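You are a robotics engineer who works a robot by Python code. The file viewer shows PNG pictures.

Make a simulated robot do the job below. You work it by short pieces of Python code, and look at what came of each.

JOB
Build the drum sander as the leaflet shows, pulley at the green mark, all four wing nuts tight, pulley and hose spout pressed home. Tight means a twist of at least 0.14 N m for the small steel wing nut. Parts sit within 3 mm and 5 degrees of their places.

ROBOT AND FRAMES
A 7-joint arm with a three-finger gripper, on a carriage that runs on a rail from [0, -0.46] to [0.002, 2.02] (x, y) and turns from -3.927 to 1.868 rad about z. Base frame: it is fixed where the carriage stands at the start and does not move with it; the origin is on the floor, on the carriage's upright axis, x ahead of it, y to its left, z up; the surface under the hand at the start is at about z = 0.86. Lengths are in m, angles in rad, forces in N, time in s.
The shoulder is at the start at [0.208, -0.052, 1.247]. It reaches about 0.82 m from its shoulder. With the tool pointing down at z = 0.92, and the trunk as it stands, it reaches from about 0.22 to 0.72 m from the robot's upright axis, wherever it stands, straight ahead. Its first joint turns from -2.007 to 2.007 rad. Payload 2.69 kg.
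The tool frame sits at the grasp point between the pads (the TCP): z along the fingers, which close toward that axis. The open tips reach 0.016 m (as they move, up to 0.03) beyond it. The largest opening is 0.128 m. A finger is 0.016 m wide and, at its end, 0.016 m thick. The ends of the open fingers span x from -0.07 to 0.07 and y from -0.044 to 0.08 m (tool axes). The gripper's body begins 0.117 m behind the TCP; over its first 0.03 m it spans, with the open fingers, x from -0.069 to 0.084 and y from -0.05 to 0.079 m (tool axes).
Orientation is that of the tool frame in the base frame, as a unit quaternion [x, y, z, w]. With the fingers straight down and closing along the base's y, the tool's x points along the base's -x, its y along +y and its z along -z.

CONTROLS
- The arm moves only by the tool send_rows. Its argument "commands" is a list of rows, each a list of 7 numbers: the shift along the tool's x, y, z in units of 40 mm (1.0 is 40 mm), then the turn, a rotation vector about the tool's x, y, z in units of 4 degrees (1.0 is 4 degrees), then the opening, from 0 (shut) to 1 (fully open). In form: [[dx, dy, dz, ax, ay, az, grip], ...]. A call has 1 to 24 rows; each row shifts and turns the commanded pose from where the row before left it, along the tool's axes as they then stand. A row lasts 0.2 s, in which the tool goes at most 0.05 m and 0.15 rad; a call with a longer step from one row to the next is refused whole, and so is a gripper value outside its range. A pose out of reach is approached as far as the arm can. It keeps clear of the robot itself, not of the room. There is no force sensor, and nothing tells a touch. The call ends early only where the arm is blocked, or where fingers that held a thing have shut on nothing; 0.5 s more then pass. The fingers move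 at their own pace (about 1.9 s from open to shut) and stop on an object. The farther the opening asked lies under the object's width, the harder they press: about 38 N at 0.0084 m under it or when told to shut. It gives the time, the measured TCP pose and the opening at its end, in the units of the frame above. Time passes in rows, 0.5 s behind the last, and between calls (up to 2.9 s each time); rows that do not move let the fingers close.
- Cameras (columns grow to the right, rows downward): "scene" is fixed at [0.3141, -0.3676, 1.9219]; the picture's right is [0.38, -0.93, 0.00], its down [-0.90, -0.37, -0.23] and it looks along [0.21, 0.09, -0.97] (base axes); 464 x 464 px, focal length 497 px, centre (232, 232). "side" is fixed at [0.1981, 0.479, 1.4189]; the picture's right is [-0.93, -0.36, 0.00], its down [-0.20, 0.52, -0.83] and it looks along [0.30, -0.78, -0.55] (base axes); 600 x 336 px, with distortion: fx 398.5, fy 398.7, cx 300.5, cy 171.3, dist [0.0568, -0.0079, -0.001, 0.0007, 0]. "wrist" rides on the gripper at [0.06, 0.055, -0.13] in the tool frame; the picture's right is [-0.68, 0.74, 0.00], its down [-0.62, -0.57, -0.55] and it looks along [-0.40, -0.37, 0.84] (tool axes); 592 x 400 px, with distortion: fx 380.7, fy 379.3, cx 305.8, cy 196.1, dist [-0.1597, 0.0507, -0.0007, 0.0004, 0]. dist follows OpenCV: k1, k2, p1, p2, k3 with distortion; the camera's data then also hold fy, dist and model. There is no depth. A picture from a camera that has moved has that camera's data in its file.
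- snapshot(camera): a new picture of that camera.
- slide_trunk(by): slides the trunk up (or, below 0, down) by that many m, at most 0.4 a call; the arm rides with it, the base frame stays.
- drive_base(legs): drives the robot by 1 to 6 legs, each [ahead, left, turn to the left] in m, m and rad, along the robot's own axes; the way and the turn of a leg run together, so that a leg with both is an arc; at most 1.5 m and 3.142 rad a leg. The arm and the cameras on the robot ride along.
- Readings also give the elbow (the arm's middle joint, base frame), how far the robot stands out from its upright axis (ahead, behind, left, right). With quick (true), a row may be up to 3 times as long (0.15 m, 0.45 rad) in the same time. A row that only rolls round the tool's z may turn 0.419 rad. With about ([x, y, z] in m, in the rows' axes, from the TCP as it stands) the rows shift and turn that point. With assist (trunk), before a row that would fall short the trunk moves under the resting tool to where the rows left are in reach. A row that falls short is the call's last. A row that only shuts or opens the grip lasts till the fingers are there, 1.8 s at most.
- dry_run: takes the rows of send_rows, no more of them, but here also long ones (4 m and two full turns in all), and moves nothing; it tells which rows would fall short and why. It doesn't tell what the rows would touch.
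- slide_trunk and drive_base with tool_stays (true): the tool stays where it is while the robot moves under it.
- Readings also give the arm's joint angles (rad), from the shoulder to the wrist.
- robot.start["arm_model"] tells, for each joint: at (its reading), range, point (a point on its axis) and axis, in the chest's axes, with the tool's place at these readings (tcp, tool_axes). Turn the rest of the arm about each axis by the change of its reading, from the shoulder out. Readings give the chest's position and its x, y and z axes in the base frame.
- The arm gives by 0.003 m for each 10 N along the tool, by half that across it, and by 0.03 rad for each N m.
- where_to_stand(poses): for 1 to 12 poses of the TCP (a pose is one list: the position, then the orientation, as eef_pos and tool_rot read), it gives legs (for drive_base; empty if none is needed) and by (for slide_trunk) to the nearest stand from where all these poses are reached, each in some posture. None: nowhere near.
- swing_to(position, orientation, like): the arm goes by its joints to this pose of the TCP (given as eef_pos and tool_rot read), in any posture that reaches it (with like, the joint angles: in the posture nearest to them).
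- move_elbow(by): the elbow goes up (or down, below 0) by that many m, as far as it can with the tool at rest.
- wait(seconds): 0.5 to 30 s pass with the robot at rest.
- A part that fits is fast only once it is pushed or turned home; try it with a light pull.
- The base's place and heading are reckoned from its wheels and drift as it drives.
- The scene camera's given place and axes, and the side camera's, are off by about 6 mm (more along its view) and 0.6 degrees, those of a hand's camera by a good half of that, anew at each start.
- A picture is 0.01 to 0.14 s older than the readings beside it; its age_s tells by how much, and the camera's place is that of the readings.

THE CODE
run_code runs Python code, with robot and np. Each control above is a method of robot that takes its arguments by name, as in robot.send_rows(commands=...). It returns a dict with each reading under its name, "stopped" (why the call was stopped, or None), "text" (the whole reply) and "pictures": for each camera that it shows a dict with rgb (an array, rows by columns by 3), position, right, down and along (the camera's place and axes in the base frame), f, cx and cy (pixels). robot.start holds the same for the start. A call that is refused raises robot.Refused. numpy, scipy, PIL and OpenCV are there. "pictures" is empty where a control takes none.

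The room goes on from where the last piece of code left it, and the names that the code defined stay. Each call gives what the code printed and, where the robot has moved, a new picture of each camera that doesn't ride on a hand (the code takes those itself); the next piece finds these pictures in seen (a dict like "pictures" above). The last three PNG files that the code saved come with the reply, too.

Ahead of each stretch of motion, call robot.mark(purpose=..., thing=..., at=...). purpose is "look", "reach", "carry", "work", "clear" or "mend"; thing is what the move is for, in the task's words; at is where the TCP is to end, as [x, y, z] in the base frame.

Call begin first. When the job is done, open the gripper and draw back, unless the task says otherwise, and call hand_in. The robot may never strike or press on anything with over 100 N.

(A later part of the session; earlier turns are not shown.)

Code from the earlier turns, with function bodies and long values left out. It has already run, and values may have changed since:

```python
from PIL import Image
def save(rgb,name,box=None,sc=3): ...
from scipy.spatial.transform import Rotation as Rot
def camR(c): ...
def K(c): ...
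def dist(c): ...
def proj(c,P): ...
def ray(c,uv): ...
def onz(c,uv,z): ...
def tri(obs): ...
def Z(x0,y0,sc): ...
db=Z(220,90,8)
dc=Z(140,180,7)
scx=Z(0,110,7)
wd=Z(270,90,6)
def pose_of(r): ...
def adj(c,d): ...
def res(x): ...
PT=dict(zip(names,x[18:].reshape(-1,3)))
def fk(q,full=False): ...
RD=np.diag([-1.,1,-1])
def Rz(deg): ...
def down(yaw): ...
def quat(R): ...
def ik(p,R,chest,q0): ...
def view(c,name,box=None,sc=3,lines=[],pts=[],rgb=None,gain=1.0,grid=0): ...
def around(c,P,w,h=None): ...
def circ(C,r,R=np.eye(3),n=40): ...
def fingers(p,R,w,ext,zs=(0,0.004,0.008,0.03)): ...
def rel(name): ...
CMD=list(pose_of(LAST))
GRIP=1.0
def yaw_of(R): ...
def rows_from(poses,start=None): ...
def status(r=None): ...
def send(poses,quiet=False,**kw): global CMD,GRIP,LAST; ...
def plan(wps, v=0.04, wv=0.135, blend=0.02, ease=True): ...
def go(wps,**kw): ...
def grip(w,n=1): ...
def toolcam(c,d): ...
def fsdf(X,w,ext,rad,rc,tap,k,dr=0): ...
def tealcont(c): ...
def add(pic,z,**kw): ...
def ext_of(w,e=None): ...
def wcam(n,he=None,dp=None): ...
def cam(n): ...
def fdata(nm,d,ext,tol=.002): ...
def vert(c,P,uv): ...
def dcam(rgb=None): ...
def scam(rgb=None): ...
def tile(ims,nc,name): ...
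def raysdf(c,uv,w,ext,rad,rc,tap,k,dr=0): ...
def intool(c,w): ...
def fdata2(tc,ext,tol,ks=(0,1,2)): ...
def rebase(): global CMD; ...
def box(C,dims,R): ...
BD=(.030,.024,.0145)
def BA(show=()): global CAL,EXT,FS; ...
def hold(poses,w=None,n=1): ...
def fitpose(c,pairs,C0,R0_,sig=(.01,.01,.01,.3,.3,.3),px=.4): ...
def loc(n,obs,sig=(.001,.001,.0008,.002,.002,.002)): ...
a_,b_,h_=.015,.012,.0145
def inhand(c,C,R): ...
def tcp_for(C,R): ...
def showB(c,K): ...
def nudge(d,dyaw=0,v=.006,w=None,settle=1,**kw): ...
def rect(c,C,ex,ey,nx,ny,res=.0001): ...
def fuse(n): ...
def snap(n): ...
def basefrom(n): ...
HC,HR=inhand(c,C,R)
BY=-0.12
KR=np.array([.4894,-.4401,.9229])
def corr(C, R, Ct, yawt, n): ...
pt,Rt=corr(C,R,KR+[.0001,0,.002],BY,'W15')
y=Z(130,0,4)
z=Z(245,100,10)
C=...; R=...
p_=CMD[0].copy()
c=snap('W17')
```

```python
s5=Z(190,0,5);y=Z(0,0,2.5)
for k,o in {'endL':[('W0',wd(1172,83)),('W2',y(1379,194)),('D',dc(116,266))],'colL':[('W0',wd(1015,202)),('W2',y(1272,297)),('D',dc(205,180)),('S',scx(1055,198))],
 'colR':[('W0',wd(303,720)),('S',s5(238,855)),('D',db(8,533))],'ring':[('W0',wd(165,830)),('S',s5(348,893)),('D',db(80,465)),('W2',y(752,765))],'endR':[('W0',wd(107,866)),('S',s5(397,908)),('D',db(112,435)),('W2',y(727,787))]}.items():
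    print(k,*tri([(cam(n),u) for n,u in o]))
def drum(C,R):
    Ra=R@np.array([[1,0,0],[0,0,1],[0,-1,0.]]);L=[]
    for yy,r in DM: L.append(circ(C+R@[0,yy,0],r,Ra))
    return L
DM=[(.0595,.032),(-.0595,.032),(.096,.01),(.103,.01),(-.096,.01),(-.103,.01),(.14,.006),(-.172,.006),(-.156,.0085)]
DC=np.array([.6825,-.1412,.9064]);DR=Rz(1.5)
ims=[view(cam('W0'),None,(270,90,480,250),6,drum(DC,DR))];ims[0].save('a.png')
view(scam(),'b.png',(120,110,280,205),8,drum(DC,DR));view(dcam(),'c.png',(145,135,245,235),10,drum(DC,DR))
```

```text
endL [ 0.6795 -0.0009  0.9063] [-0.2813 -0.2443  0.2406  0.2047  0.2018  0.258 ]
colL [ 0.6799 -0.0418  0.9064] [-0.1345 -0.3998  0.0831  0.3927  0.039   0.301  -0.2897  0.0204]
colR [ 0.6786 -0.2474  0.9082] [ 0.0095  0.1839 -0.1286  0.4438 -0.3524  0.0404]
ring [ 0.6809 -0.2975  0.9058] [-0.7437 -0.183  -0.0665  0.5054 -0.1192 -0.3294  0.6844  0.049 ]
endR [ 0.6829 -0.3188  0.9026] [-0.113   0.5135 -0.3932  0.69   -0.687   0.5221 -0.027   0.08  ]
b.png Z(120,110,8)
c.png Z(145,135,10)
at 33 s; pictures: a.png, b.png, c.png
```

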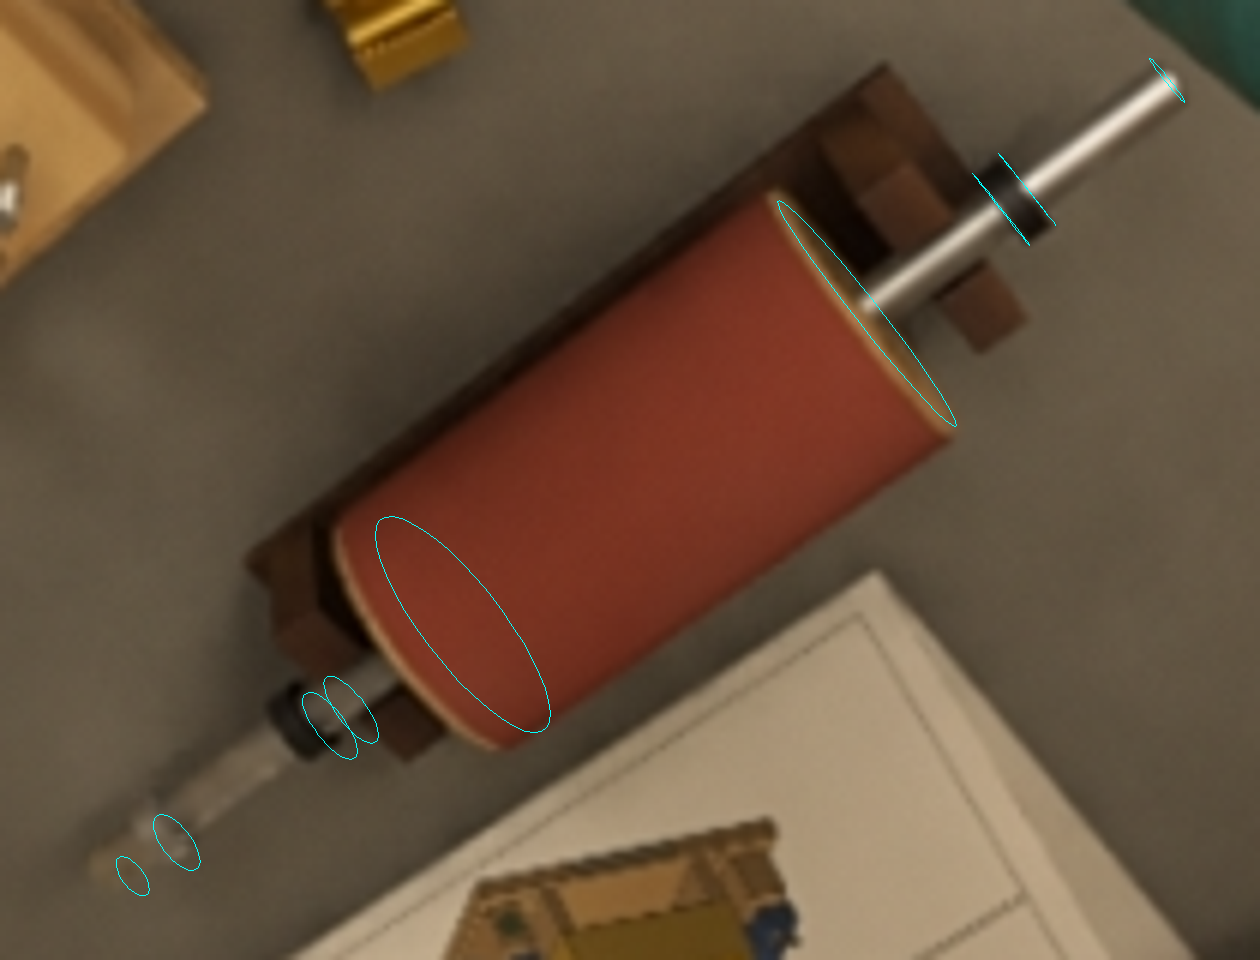

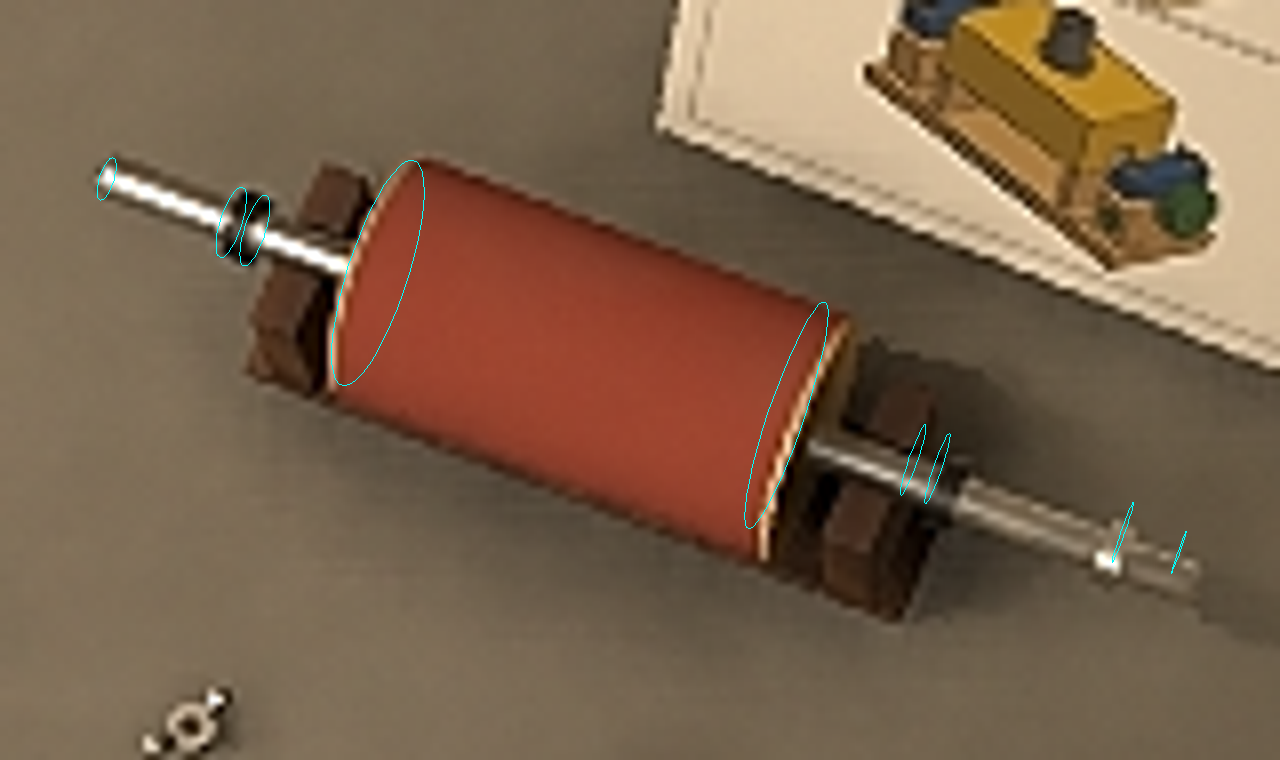

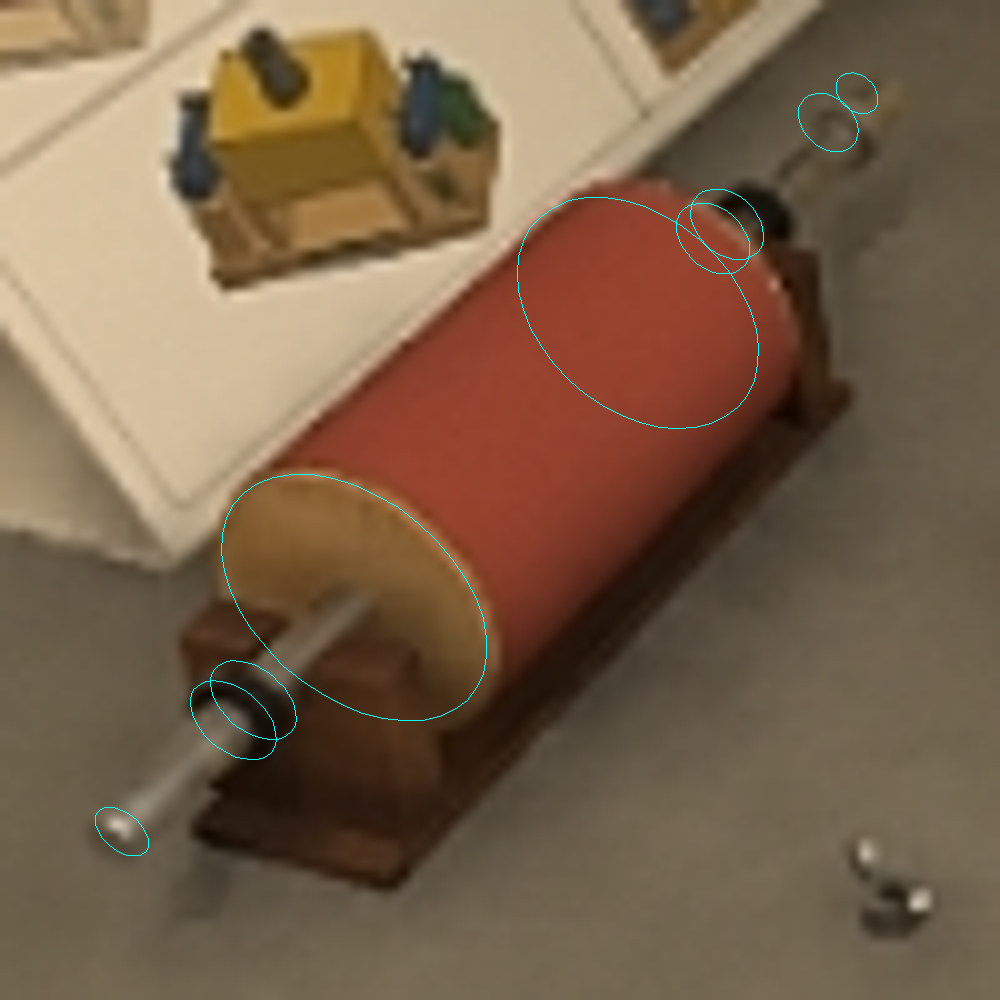

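```python
robot.mark(purpose='clear',thing='second brass bearing',at=[.49,-.442,1.01])
p_=CMD[0].copy();w_=.0355/.128
send([(p_,CMD[1],w_),(p_+[.001,-.0002,.002],CMD[1],w_),(p_+[.001,-.0002,.02],CMD[1],w_),(p_+[.001,-.0002,.045],CMD[1],w_)])
c=snap('W18');view(c,'c.png',(130,0,500,250),3,box(KR-[0,0,.0055],BD,Rz(BY))[1:2],pts=[PT[k] for k in PT if k[0] in 'kstpw'])
DM=[(.063,.0335),(-.063,.0335),(.0993,.01),(.1063,.01),(-.0993,.01),(-.1063,.01),(.144,.0055),(-.171,.0055),(-.153,.0085)]
DC=np.array([.6793,-.1447,.9065]);DR=Rz(-.2)
g=DC+[.0138,0,.0115];robot.mark(purpose='reach',thing='sanding drum',at=list(g))
send(hold(plan([(CMD[0]+[.02,.03,.025],None,.05),(g+[-.01,-.02,.10],down(-30.2),.112),(g+[0,0,.055],down(-30.2),.112)],blend=.025)))
c=snap('W19');view(c,'a.png',None,2.5,drum(DC,DR))
```

```text
t 34.8 p [ 0.4908 -0.4435  0.9998] yaw -19.45 w 0.0359 | meas-cmd mm [ 0.7 -0.9  0.9] mrad [ 1.6 -2.3  0.8] | q [0.358, -0.059, 0.578, 2.227, -0.094, 0.386, -0.061] chest z 1.2673 stopped None
c.png Z(130,0,3)
t 37.6 p [ 0.6936 -0.1433  0.9725] yaw -30.13 w 0.1124 | meas-cmd mm [ 0.5  1.4 -0.5] mrad [-0.9  4.4  1.2] | q [-0.171, -0.091, 1.189, 0.918, -0.333, 1.22, 0.45] chest z 1.2673 stopped None
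a.png Z(0,0,2.5)
at 38 s; pictures: scene, side, c.png, a.png
```

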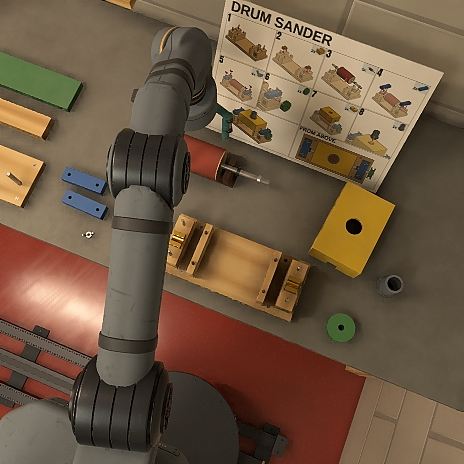

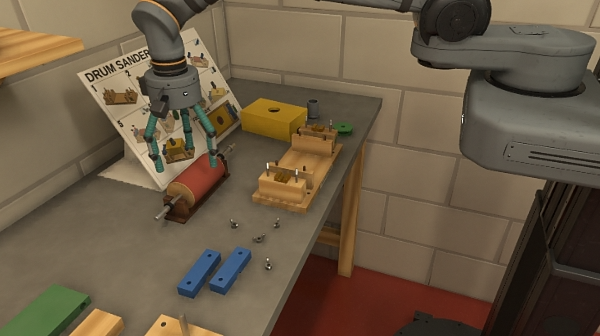

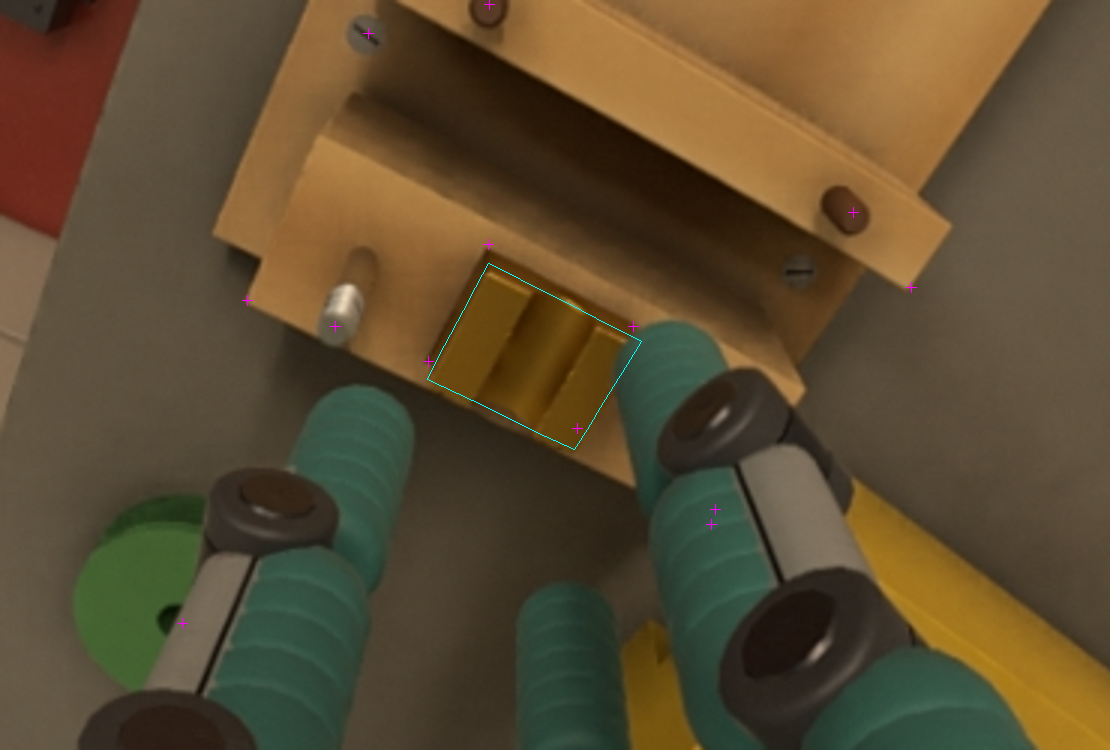

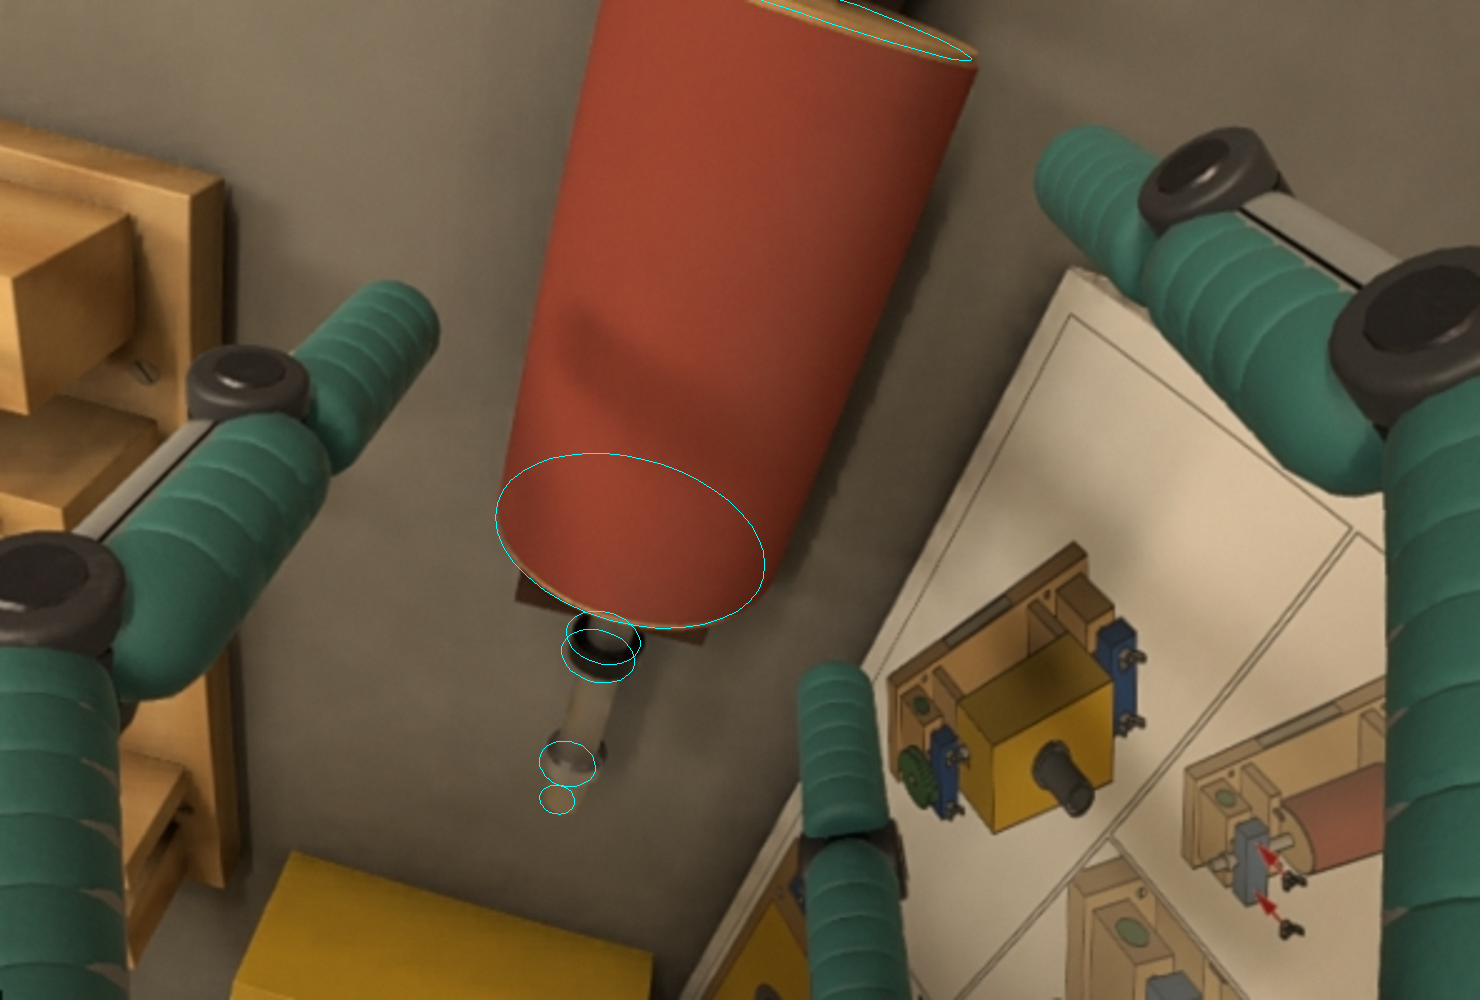

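```python
print(onz(c,np.array([[1070,268],[680,1000]])/2.5,.86))
DC=np.array([.6803,-.1445,.9065]);DR=Rz(.35);DM[0]=(.063,.034);DM[1]=(-.063,.034)
g=DC+[.014,0,.0115];basefrom('W19')
send(hold(hold(plan([(g+[0,0,.03],down(-29.65),None),(g,None,None)],v=.02,blend=.005)),.084,2))
c=snap('W20');view(c,'a.png',None,2.5,drum(DC,DR))
```

```text
[[ 0.7702 -0.1254  0.86  ]
 [ 0.7647 -0.5147  0.86  ]]
t 40.1 p [ 0.6944 -0.146   0.9183] yaw -29.80 w 0.094 | meas-cmd mm [ 0.1 -1.5  0.3] mrad [ 3.   3.4 -2.6] | q [-0.175, -0.084, 1.318, 0.871, -0.298, 1.119, 0.475] chest z 1.2673 stopped None
a.png Z(0,0,2.5)
at 40 s; pictures: scene, side, a.png
```

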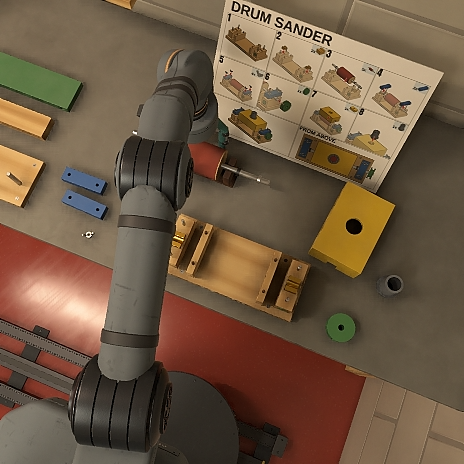

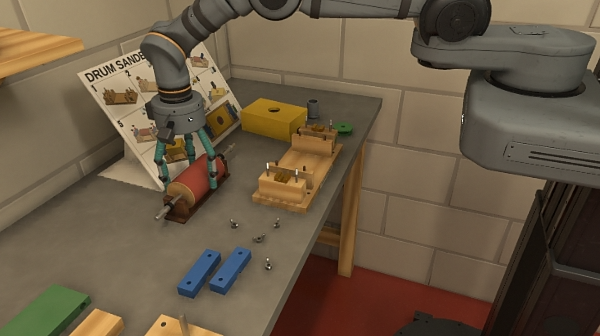

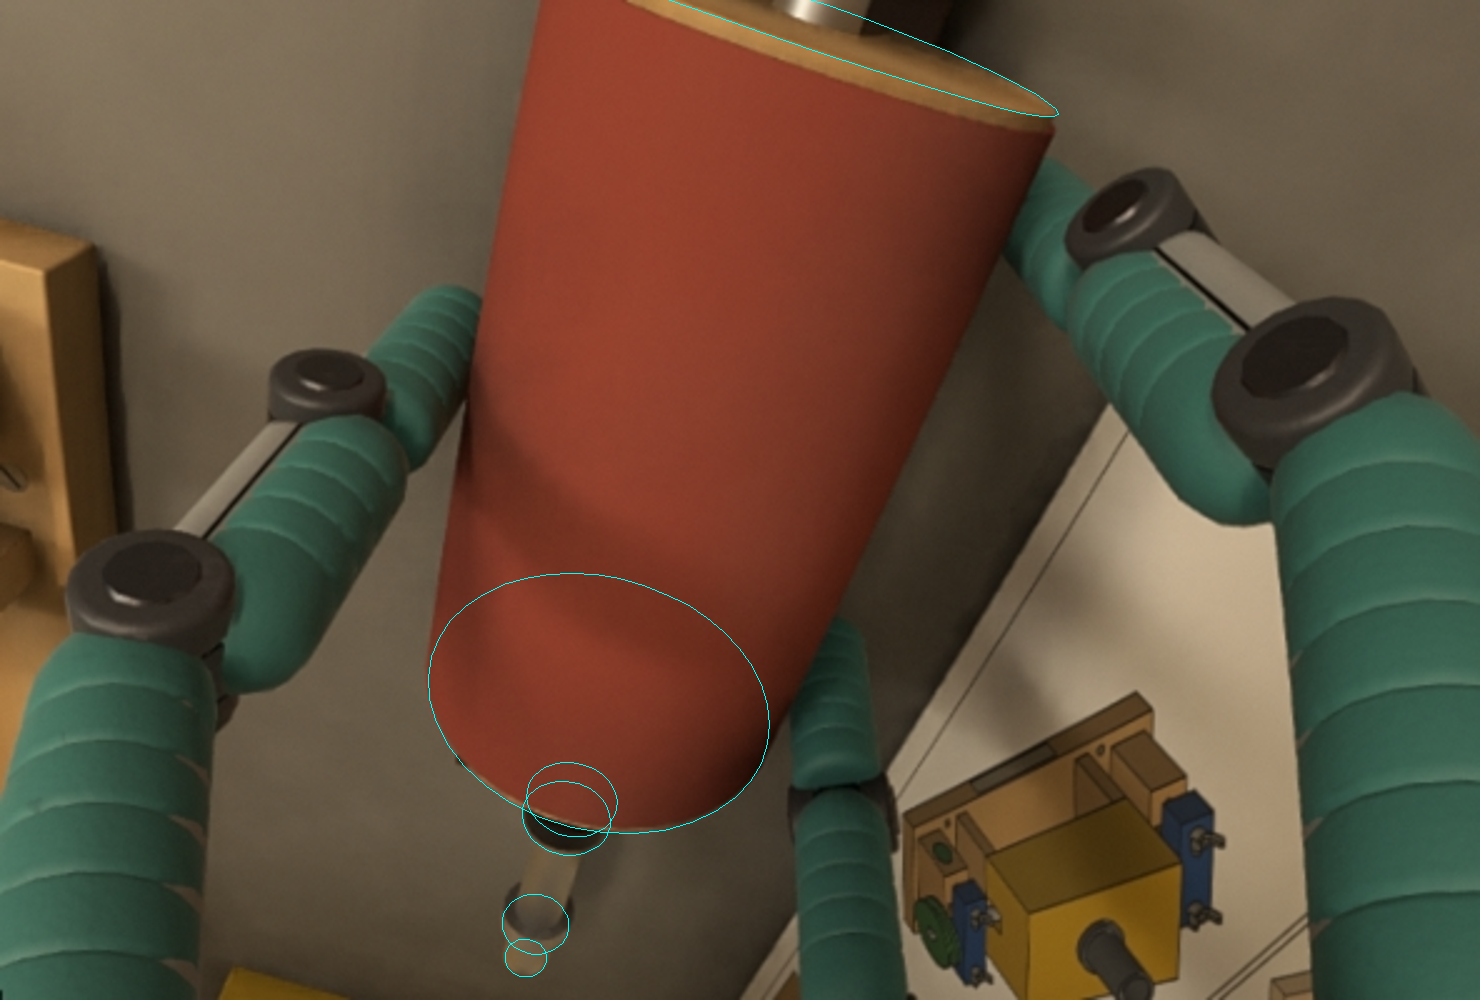

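```python
HC,HR=inhand(c,DC+[0.0002,0,0],DR);HR=RD.T@Rz(30.1)
BC=np.array([.48965,-.31515,0]);pt,Rt=tcp_for(BC+[0,0,.952],Rz(BY));p_=CMD[0].copy();print(HC,pt)
robot.mark(purpose='carry',thing='sanding drum',at=list(pt-[0,0,.021]))
send(hold(plan([(p_+[0,0,.05],None,None),([p_[0]-.04,p_[1]-.04,1.03],None,None),([pt[0]+.025,pt[1]+.008,1.03],Rt,None),(pt+[0,0,.04],Rt,None),(pt,Rt,None)],v=.03,blend=.025),n=2))
c=snap('W21');L=drum(c['p']+c['R']@HC,c['R']@HR);view(c,'a.png',None,2.5,L,pts=[PT[k] for k in PT if k[0] in 'kstpw'])
d=dcam(robot.snapshot(camera='side')['pictures']['side']['rgb']);view(d,'b.png',(250,105,350,205),10,L);view(c,'c.png',(130,290,300,400),8,gain=1.4)
```

```text
[ 0.0124 -0.0062  0.0117] [ 0.5035 -0.316   0.9637]
t 43.6 p [ 0.5038 -0.3167  0.9628] yaw -30.02 w 0.094 | meas-cmd mm [ 0.3 -0.7 -0.9] mrad [-0.5 -1.9  3.5] | q [0.084, -0.073, 0.689, 2.269, -0.059, 0.208, 0.469] chest z 1.2673 stopped None
a.png Z(0,0,2.5)
b.png Z(250,105,10)
c.png Z(130,290,8)
at 44 s; pictures: scene, side, a.png, b.png, c.png
```

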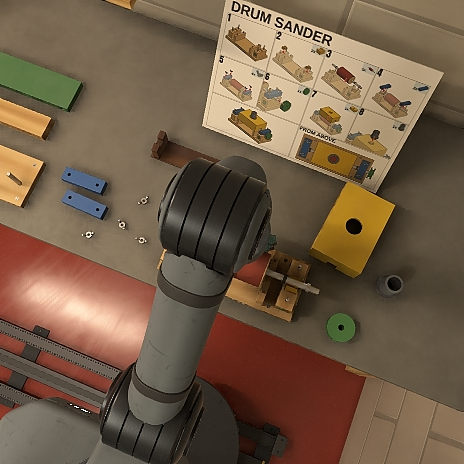

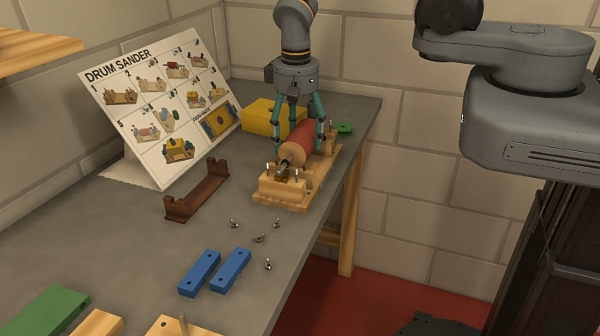

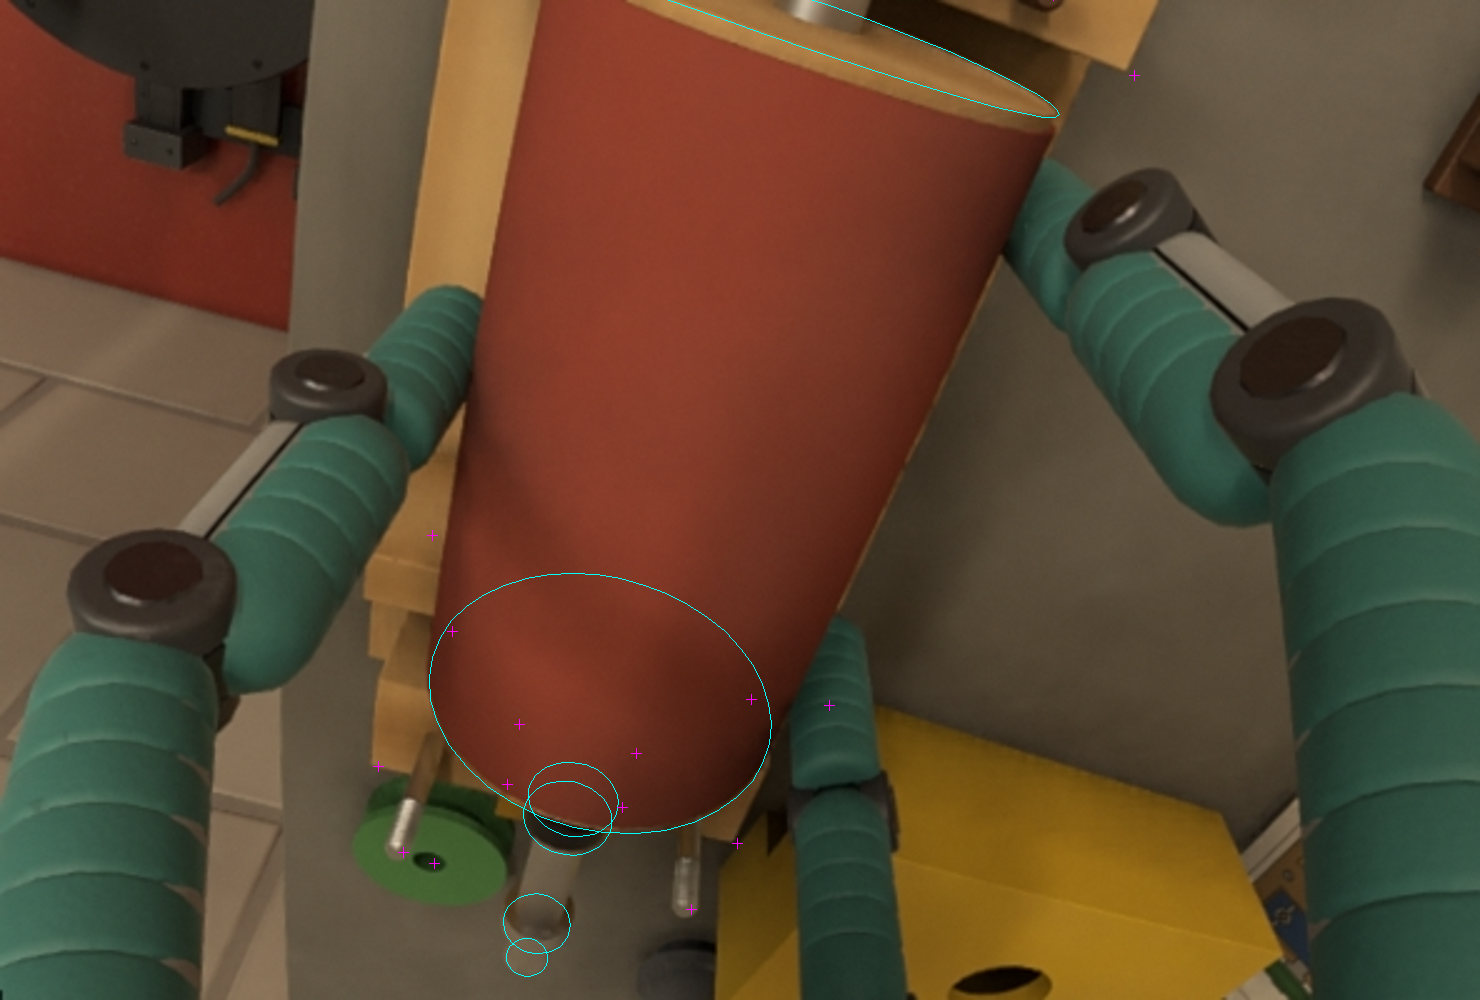

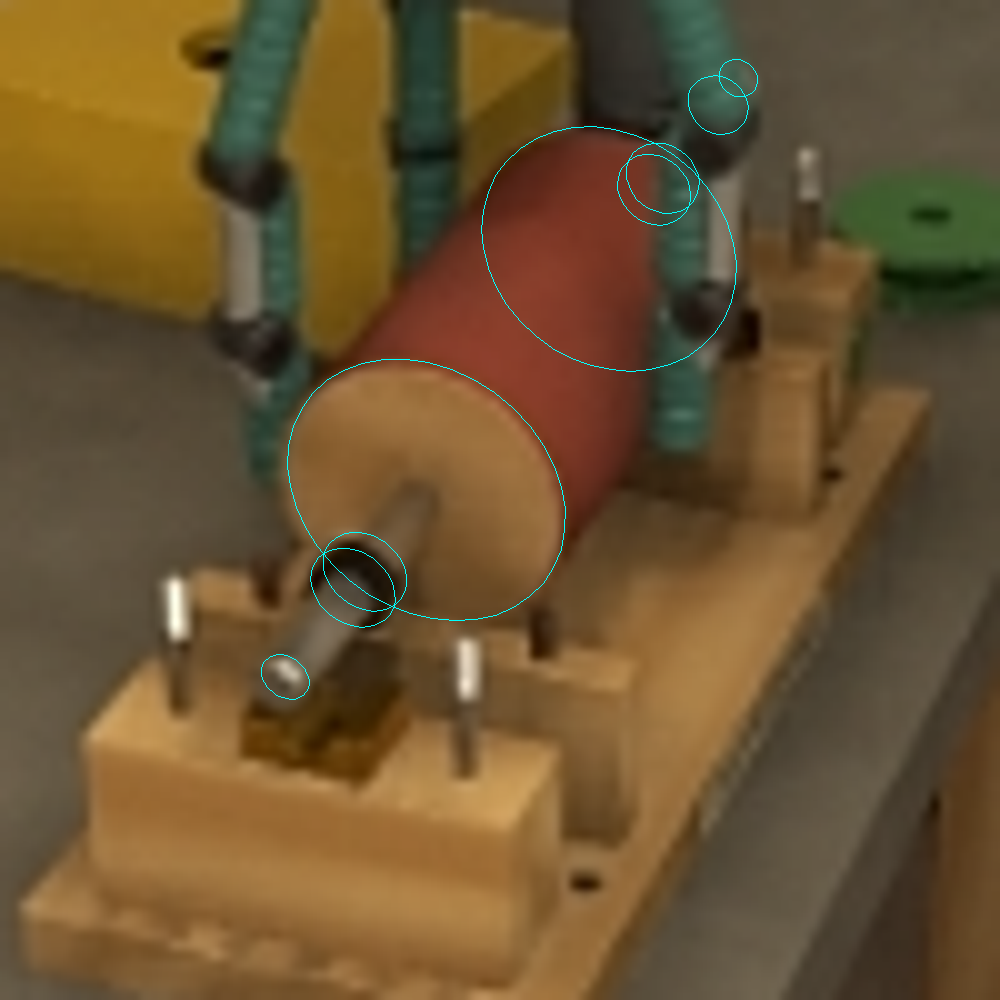

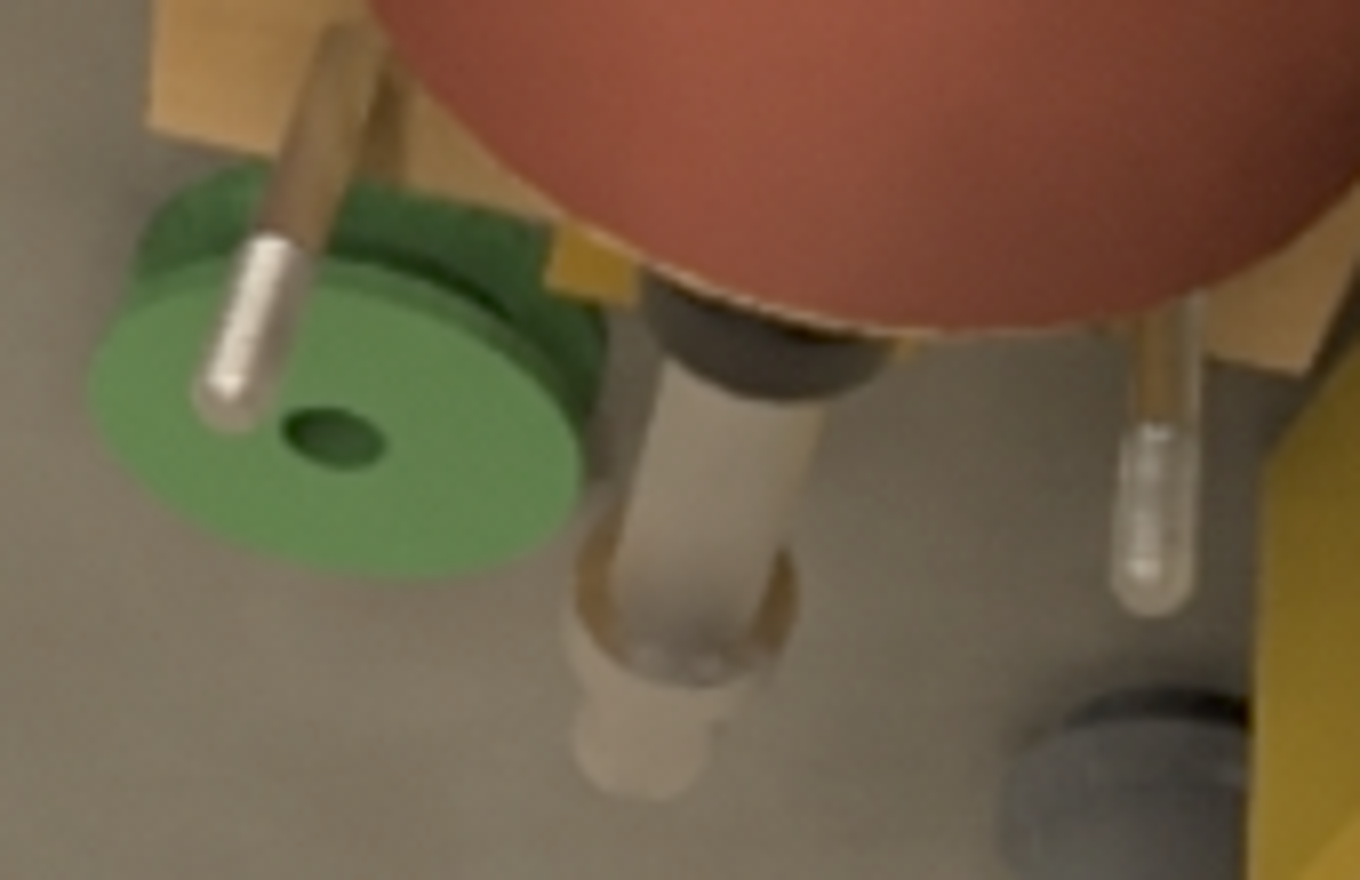

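```python
z=Z(130,290,8);y=Z(0,0,2.5)
c=loc('W21',[('sRN',z(232,406)),('sRF',z(1151,590)),('tR_RN',z(143,128)),('tR_RF',z(1306,376)),('pul',z(335,438)),('wL_RF',y(1127,69)),('h4',y(1283,952))])
C=c['p']+c['R']@HC;R=c['R']@HR;print(C,Rot.from_matrix(R).as_euler('xyz',degrees=True))
pt,Rt=corr(C,R,BC+[0,0,.9310],BY,'W21')
send(hold(plan([(pt+[0,0,.01],Rt,None),(pt,Rt,None)],v=.007,blend=.004)))
c=snap('W22');L=drum(BC+[0,0,.9314],Rz(BY));view(c,'a.png',None,2.5,L,pts=[PT[k] for k in PT if k[0] in 'kstpw'])
d=dcam(robot.snapshot(camera='side')['pictures']['side']['rgb']);view(d,'b.png',(250,105,350,205),9,L)
```

```text
loc W21 [ 1.57 -0.35 -0.46 -1.18 -3.83  0.32] res [-0.5 -0.2  0.1 -0.5  0.7  0.1 -0.4 -0.2 -0.2  0.4  0.1  0.3  0.7  0.2]
[ 0.4914 -0.3159  0.951 ] [-0.0791 -0.2637 -0.0209]
t 44.9 p [ 0.5042 -0.3156  0.9469] yaw -30.02 w 0.094 | meas-cmd mm [0.8 0.4 4.2] mrad [0.5 1.9 5.3] | q [0.086, -0.075, 0.75, 2.257, -0.021, 0.159, 0.456] chest z 1.2675 stopped None
a.png Z(0,0,2.5)
b.png Z(250,105,9)
at 45 s; pictures: scene, side, a.png, b.png
```

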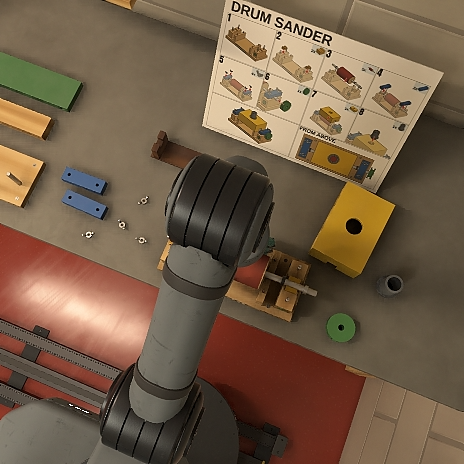

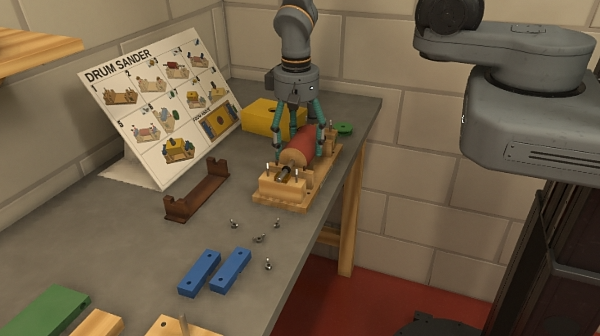

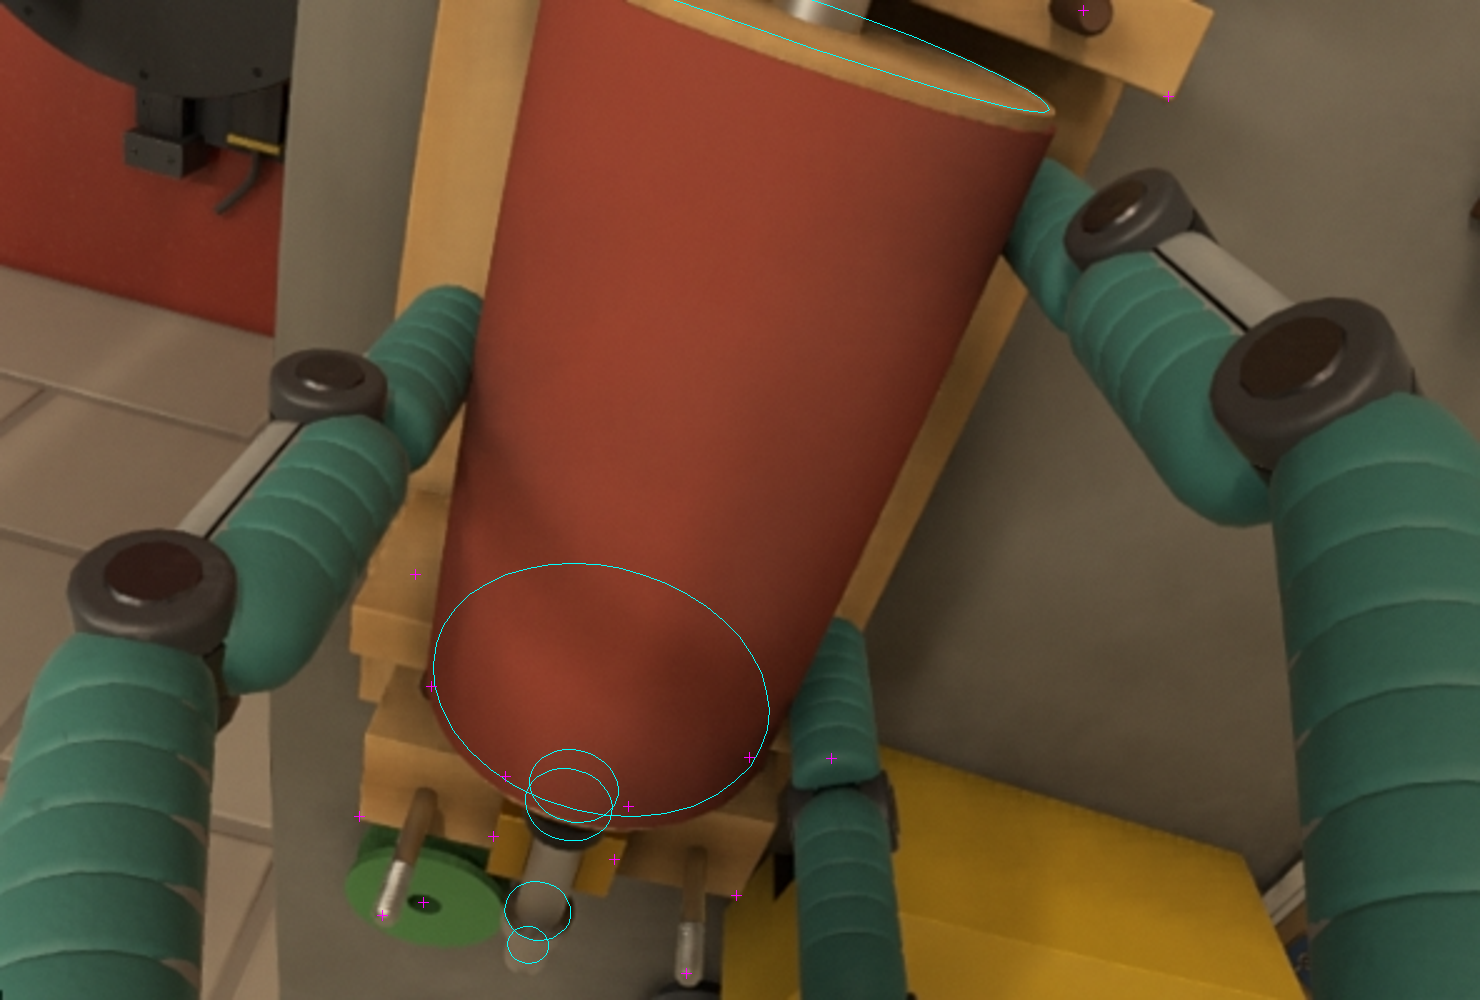

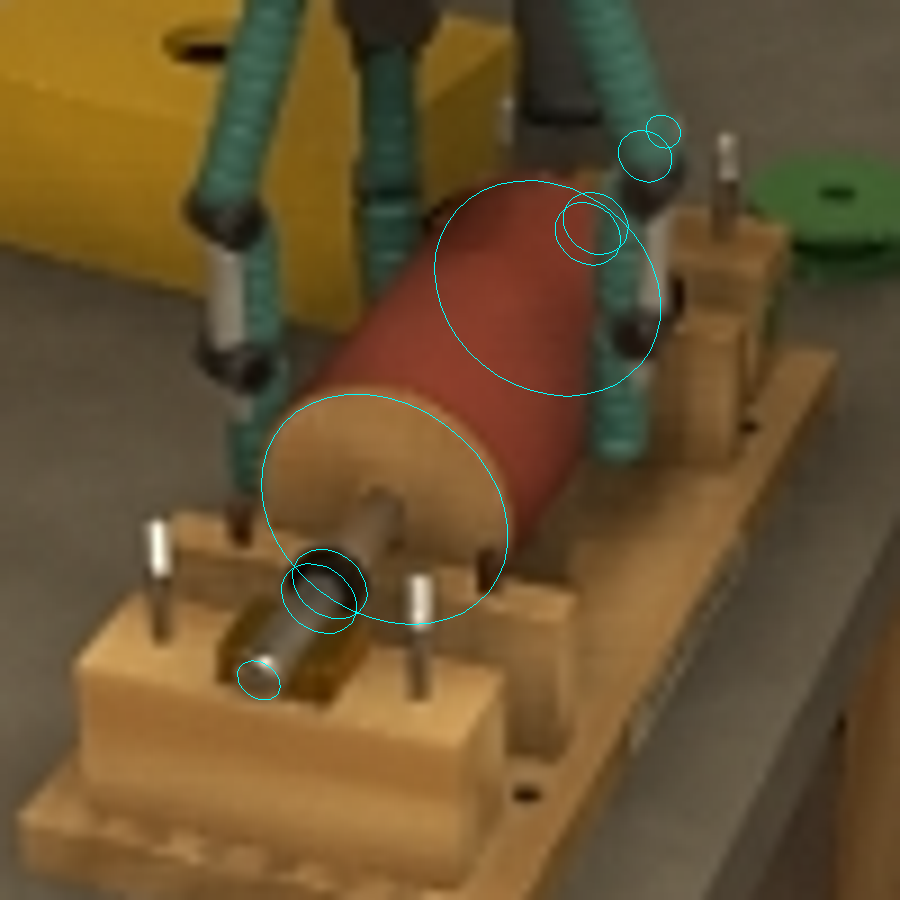

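```python
robot.mark(purpose='clear',thing='sanding drum',at=[.503,-.316,1.02])
p_=CMD[0].copy();w_=.104/.128
send([(p_+[0,0,.002],CMD[1],GRIP),(p_+[0,0,.002],CMD[1],w_),(p_+[0.001,0,.015],CMD[1],w_),(p_+[0.001,0,.045],CMD[1],w_),(p_+[0.001,0.01,.075],CMD[1],w_),(p_+[0.001,0.04,.085],CMD[1],w_),(p_+[0.001,0.07,.085],CMD[1],w_),(p_+[0.001,0.08,.085],CMD[1],w_),(p_+[0.001,0.08,.085],CMD[1],w_)])
DM=[(.063,.034),(-.063,.034),(.0993,.01),(.1063,.01),(-.0993,.01),(-.1063,.01),(.144,.006),(-.171,.0055),(-.151,.0085)]
c=snap('W23');L=drum(BC+[0,0,.9330],Rz(BY));view(c,'a.png',None,2.5,L,pts=[PT[k] for k in PT if k[0] in 'kstpw']);view(c,'c.png',(230,0,430,150),7)
d=dcam(robot.snapshot(camera='side')['pictures']['side']['rgb']);view(d,'b.png',(250,105,350,205),9,L)
```

```text
t 47.1 p [ 0.5038 -0.2355  1.0293] yaw -30.49 w 0.1039 | meas-cmd mm [-0.6  0.5  1.6] mrad [ 1.   3.9 -3. ] | q [-0.07, -0.113, 0.478, 2.231, -0.127, 0.504, 0.588] chest z 1.2673 stopped None
a.png Z(0,0,2.5)
c.png Z(230,0,7)
b.png Z(250,105,9)
at 47 s; pictures: scene, side, a.png, c.png, b.png
```

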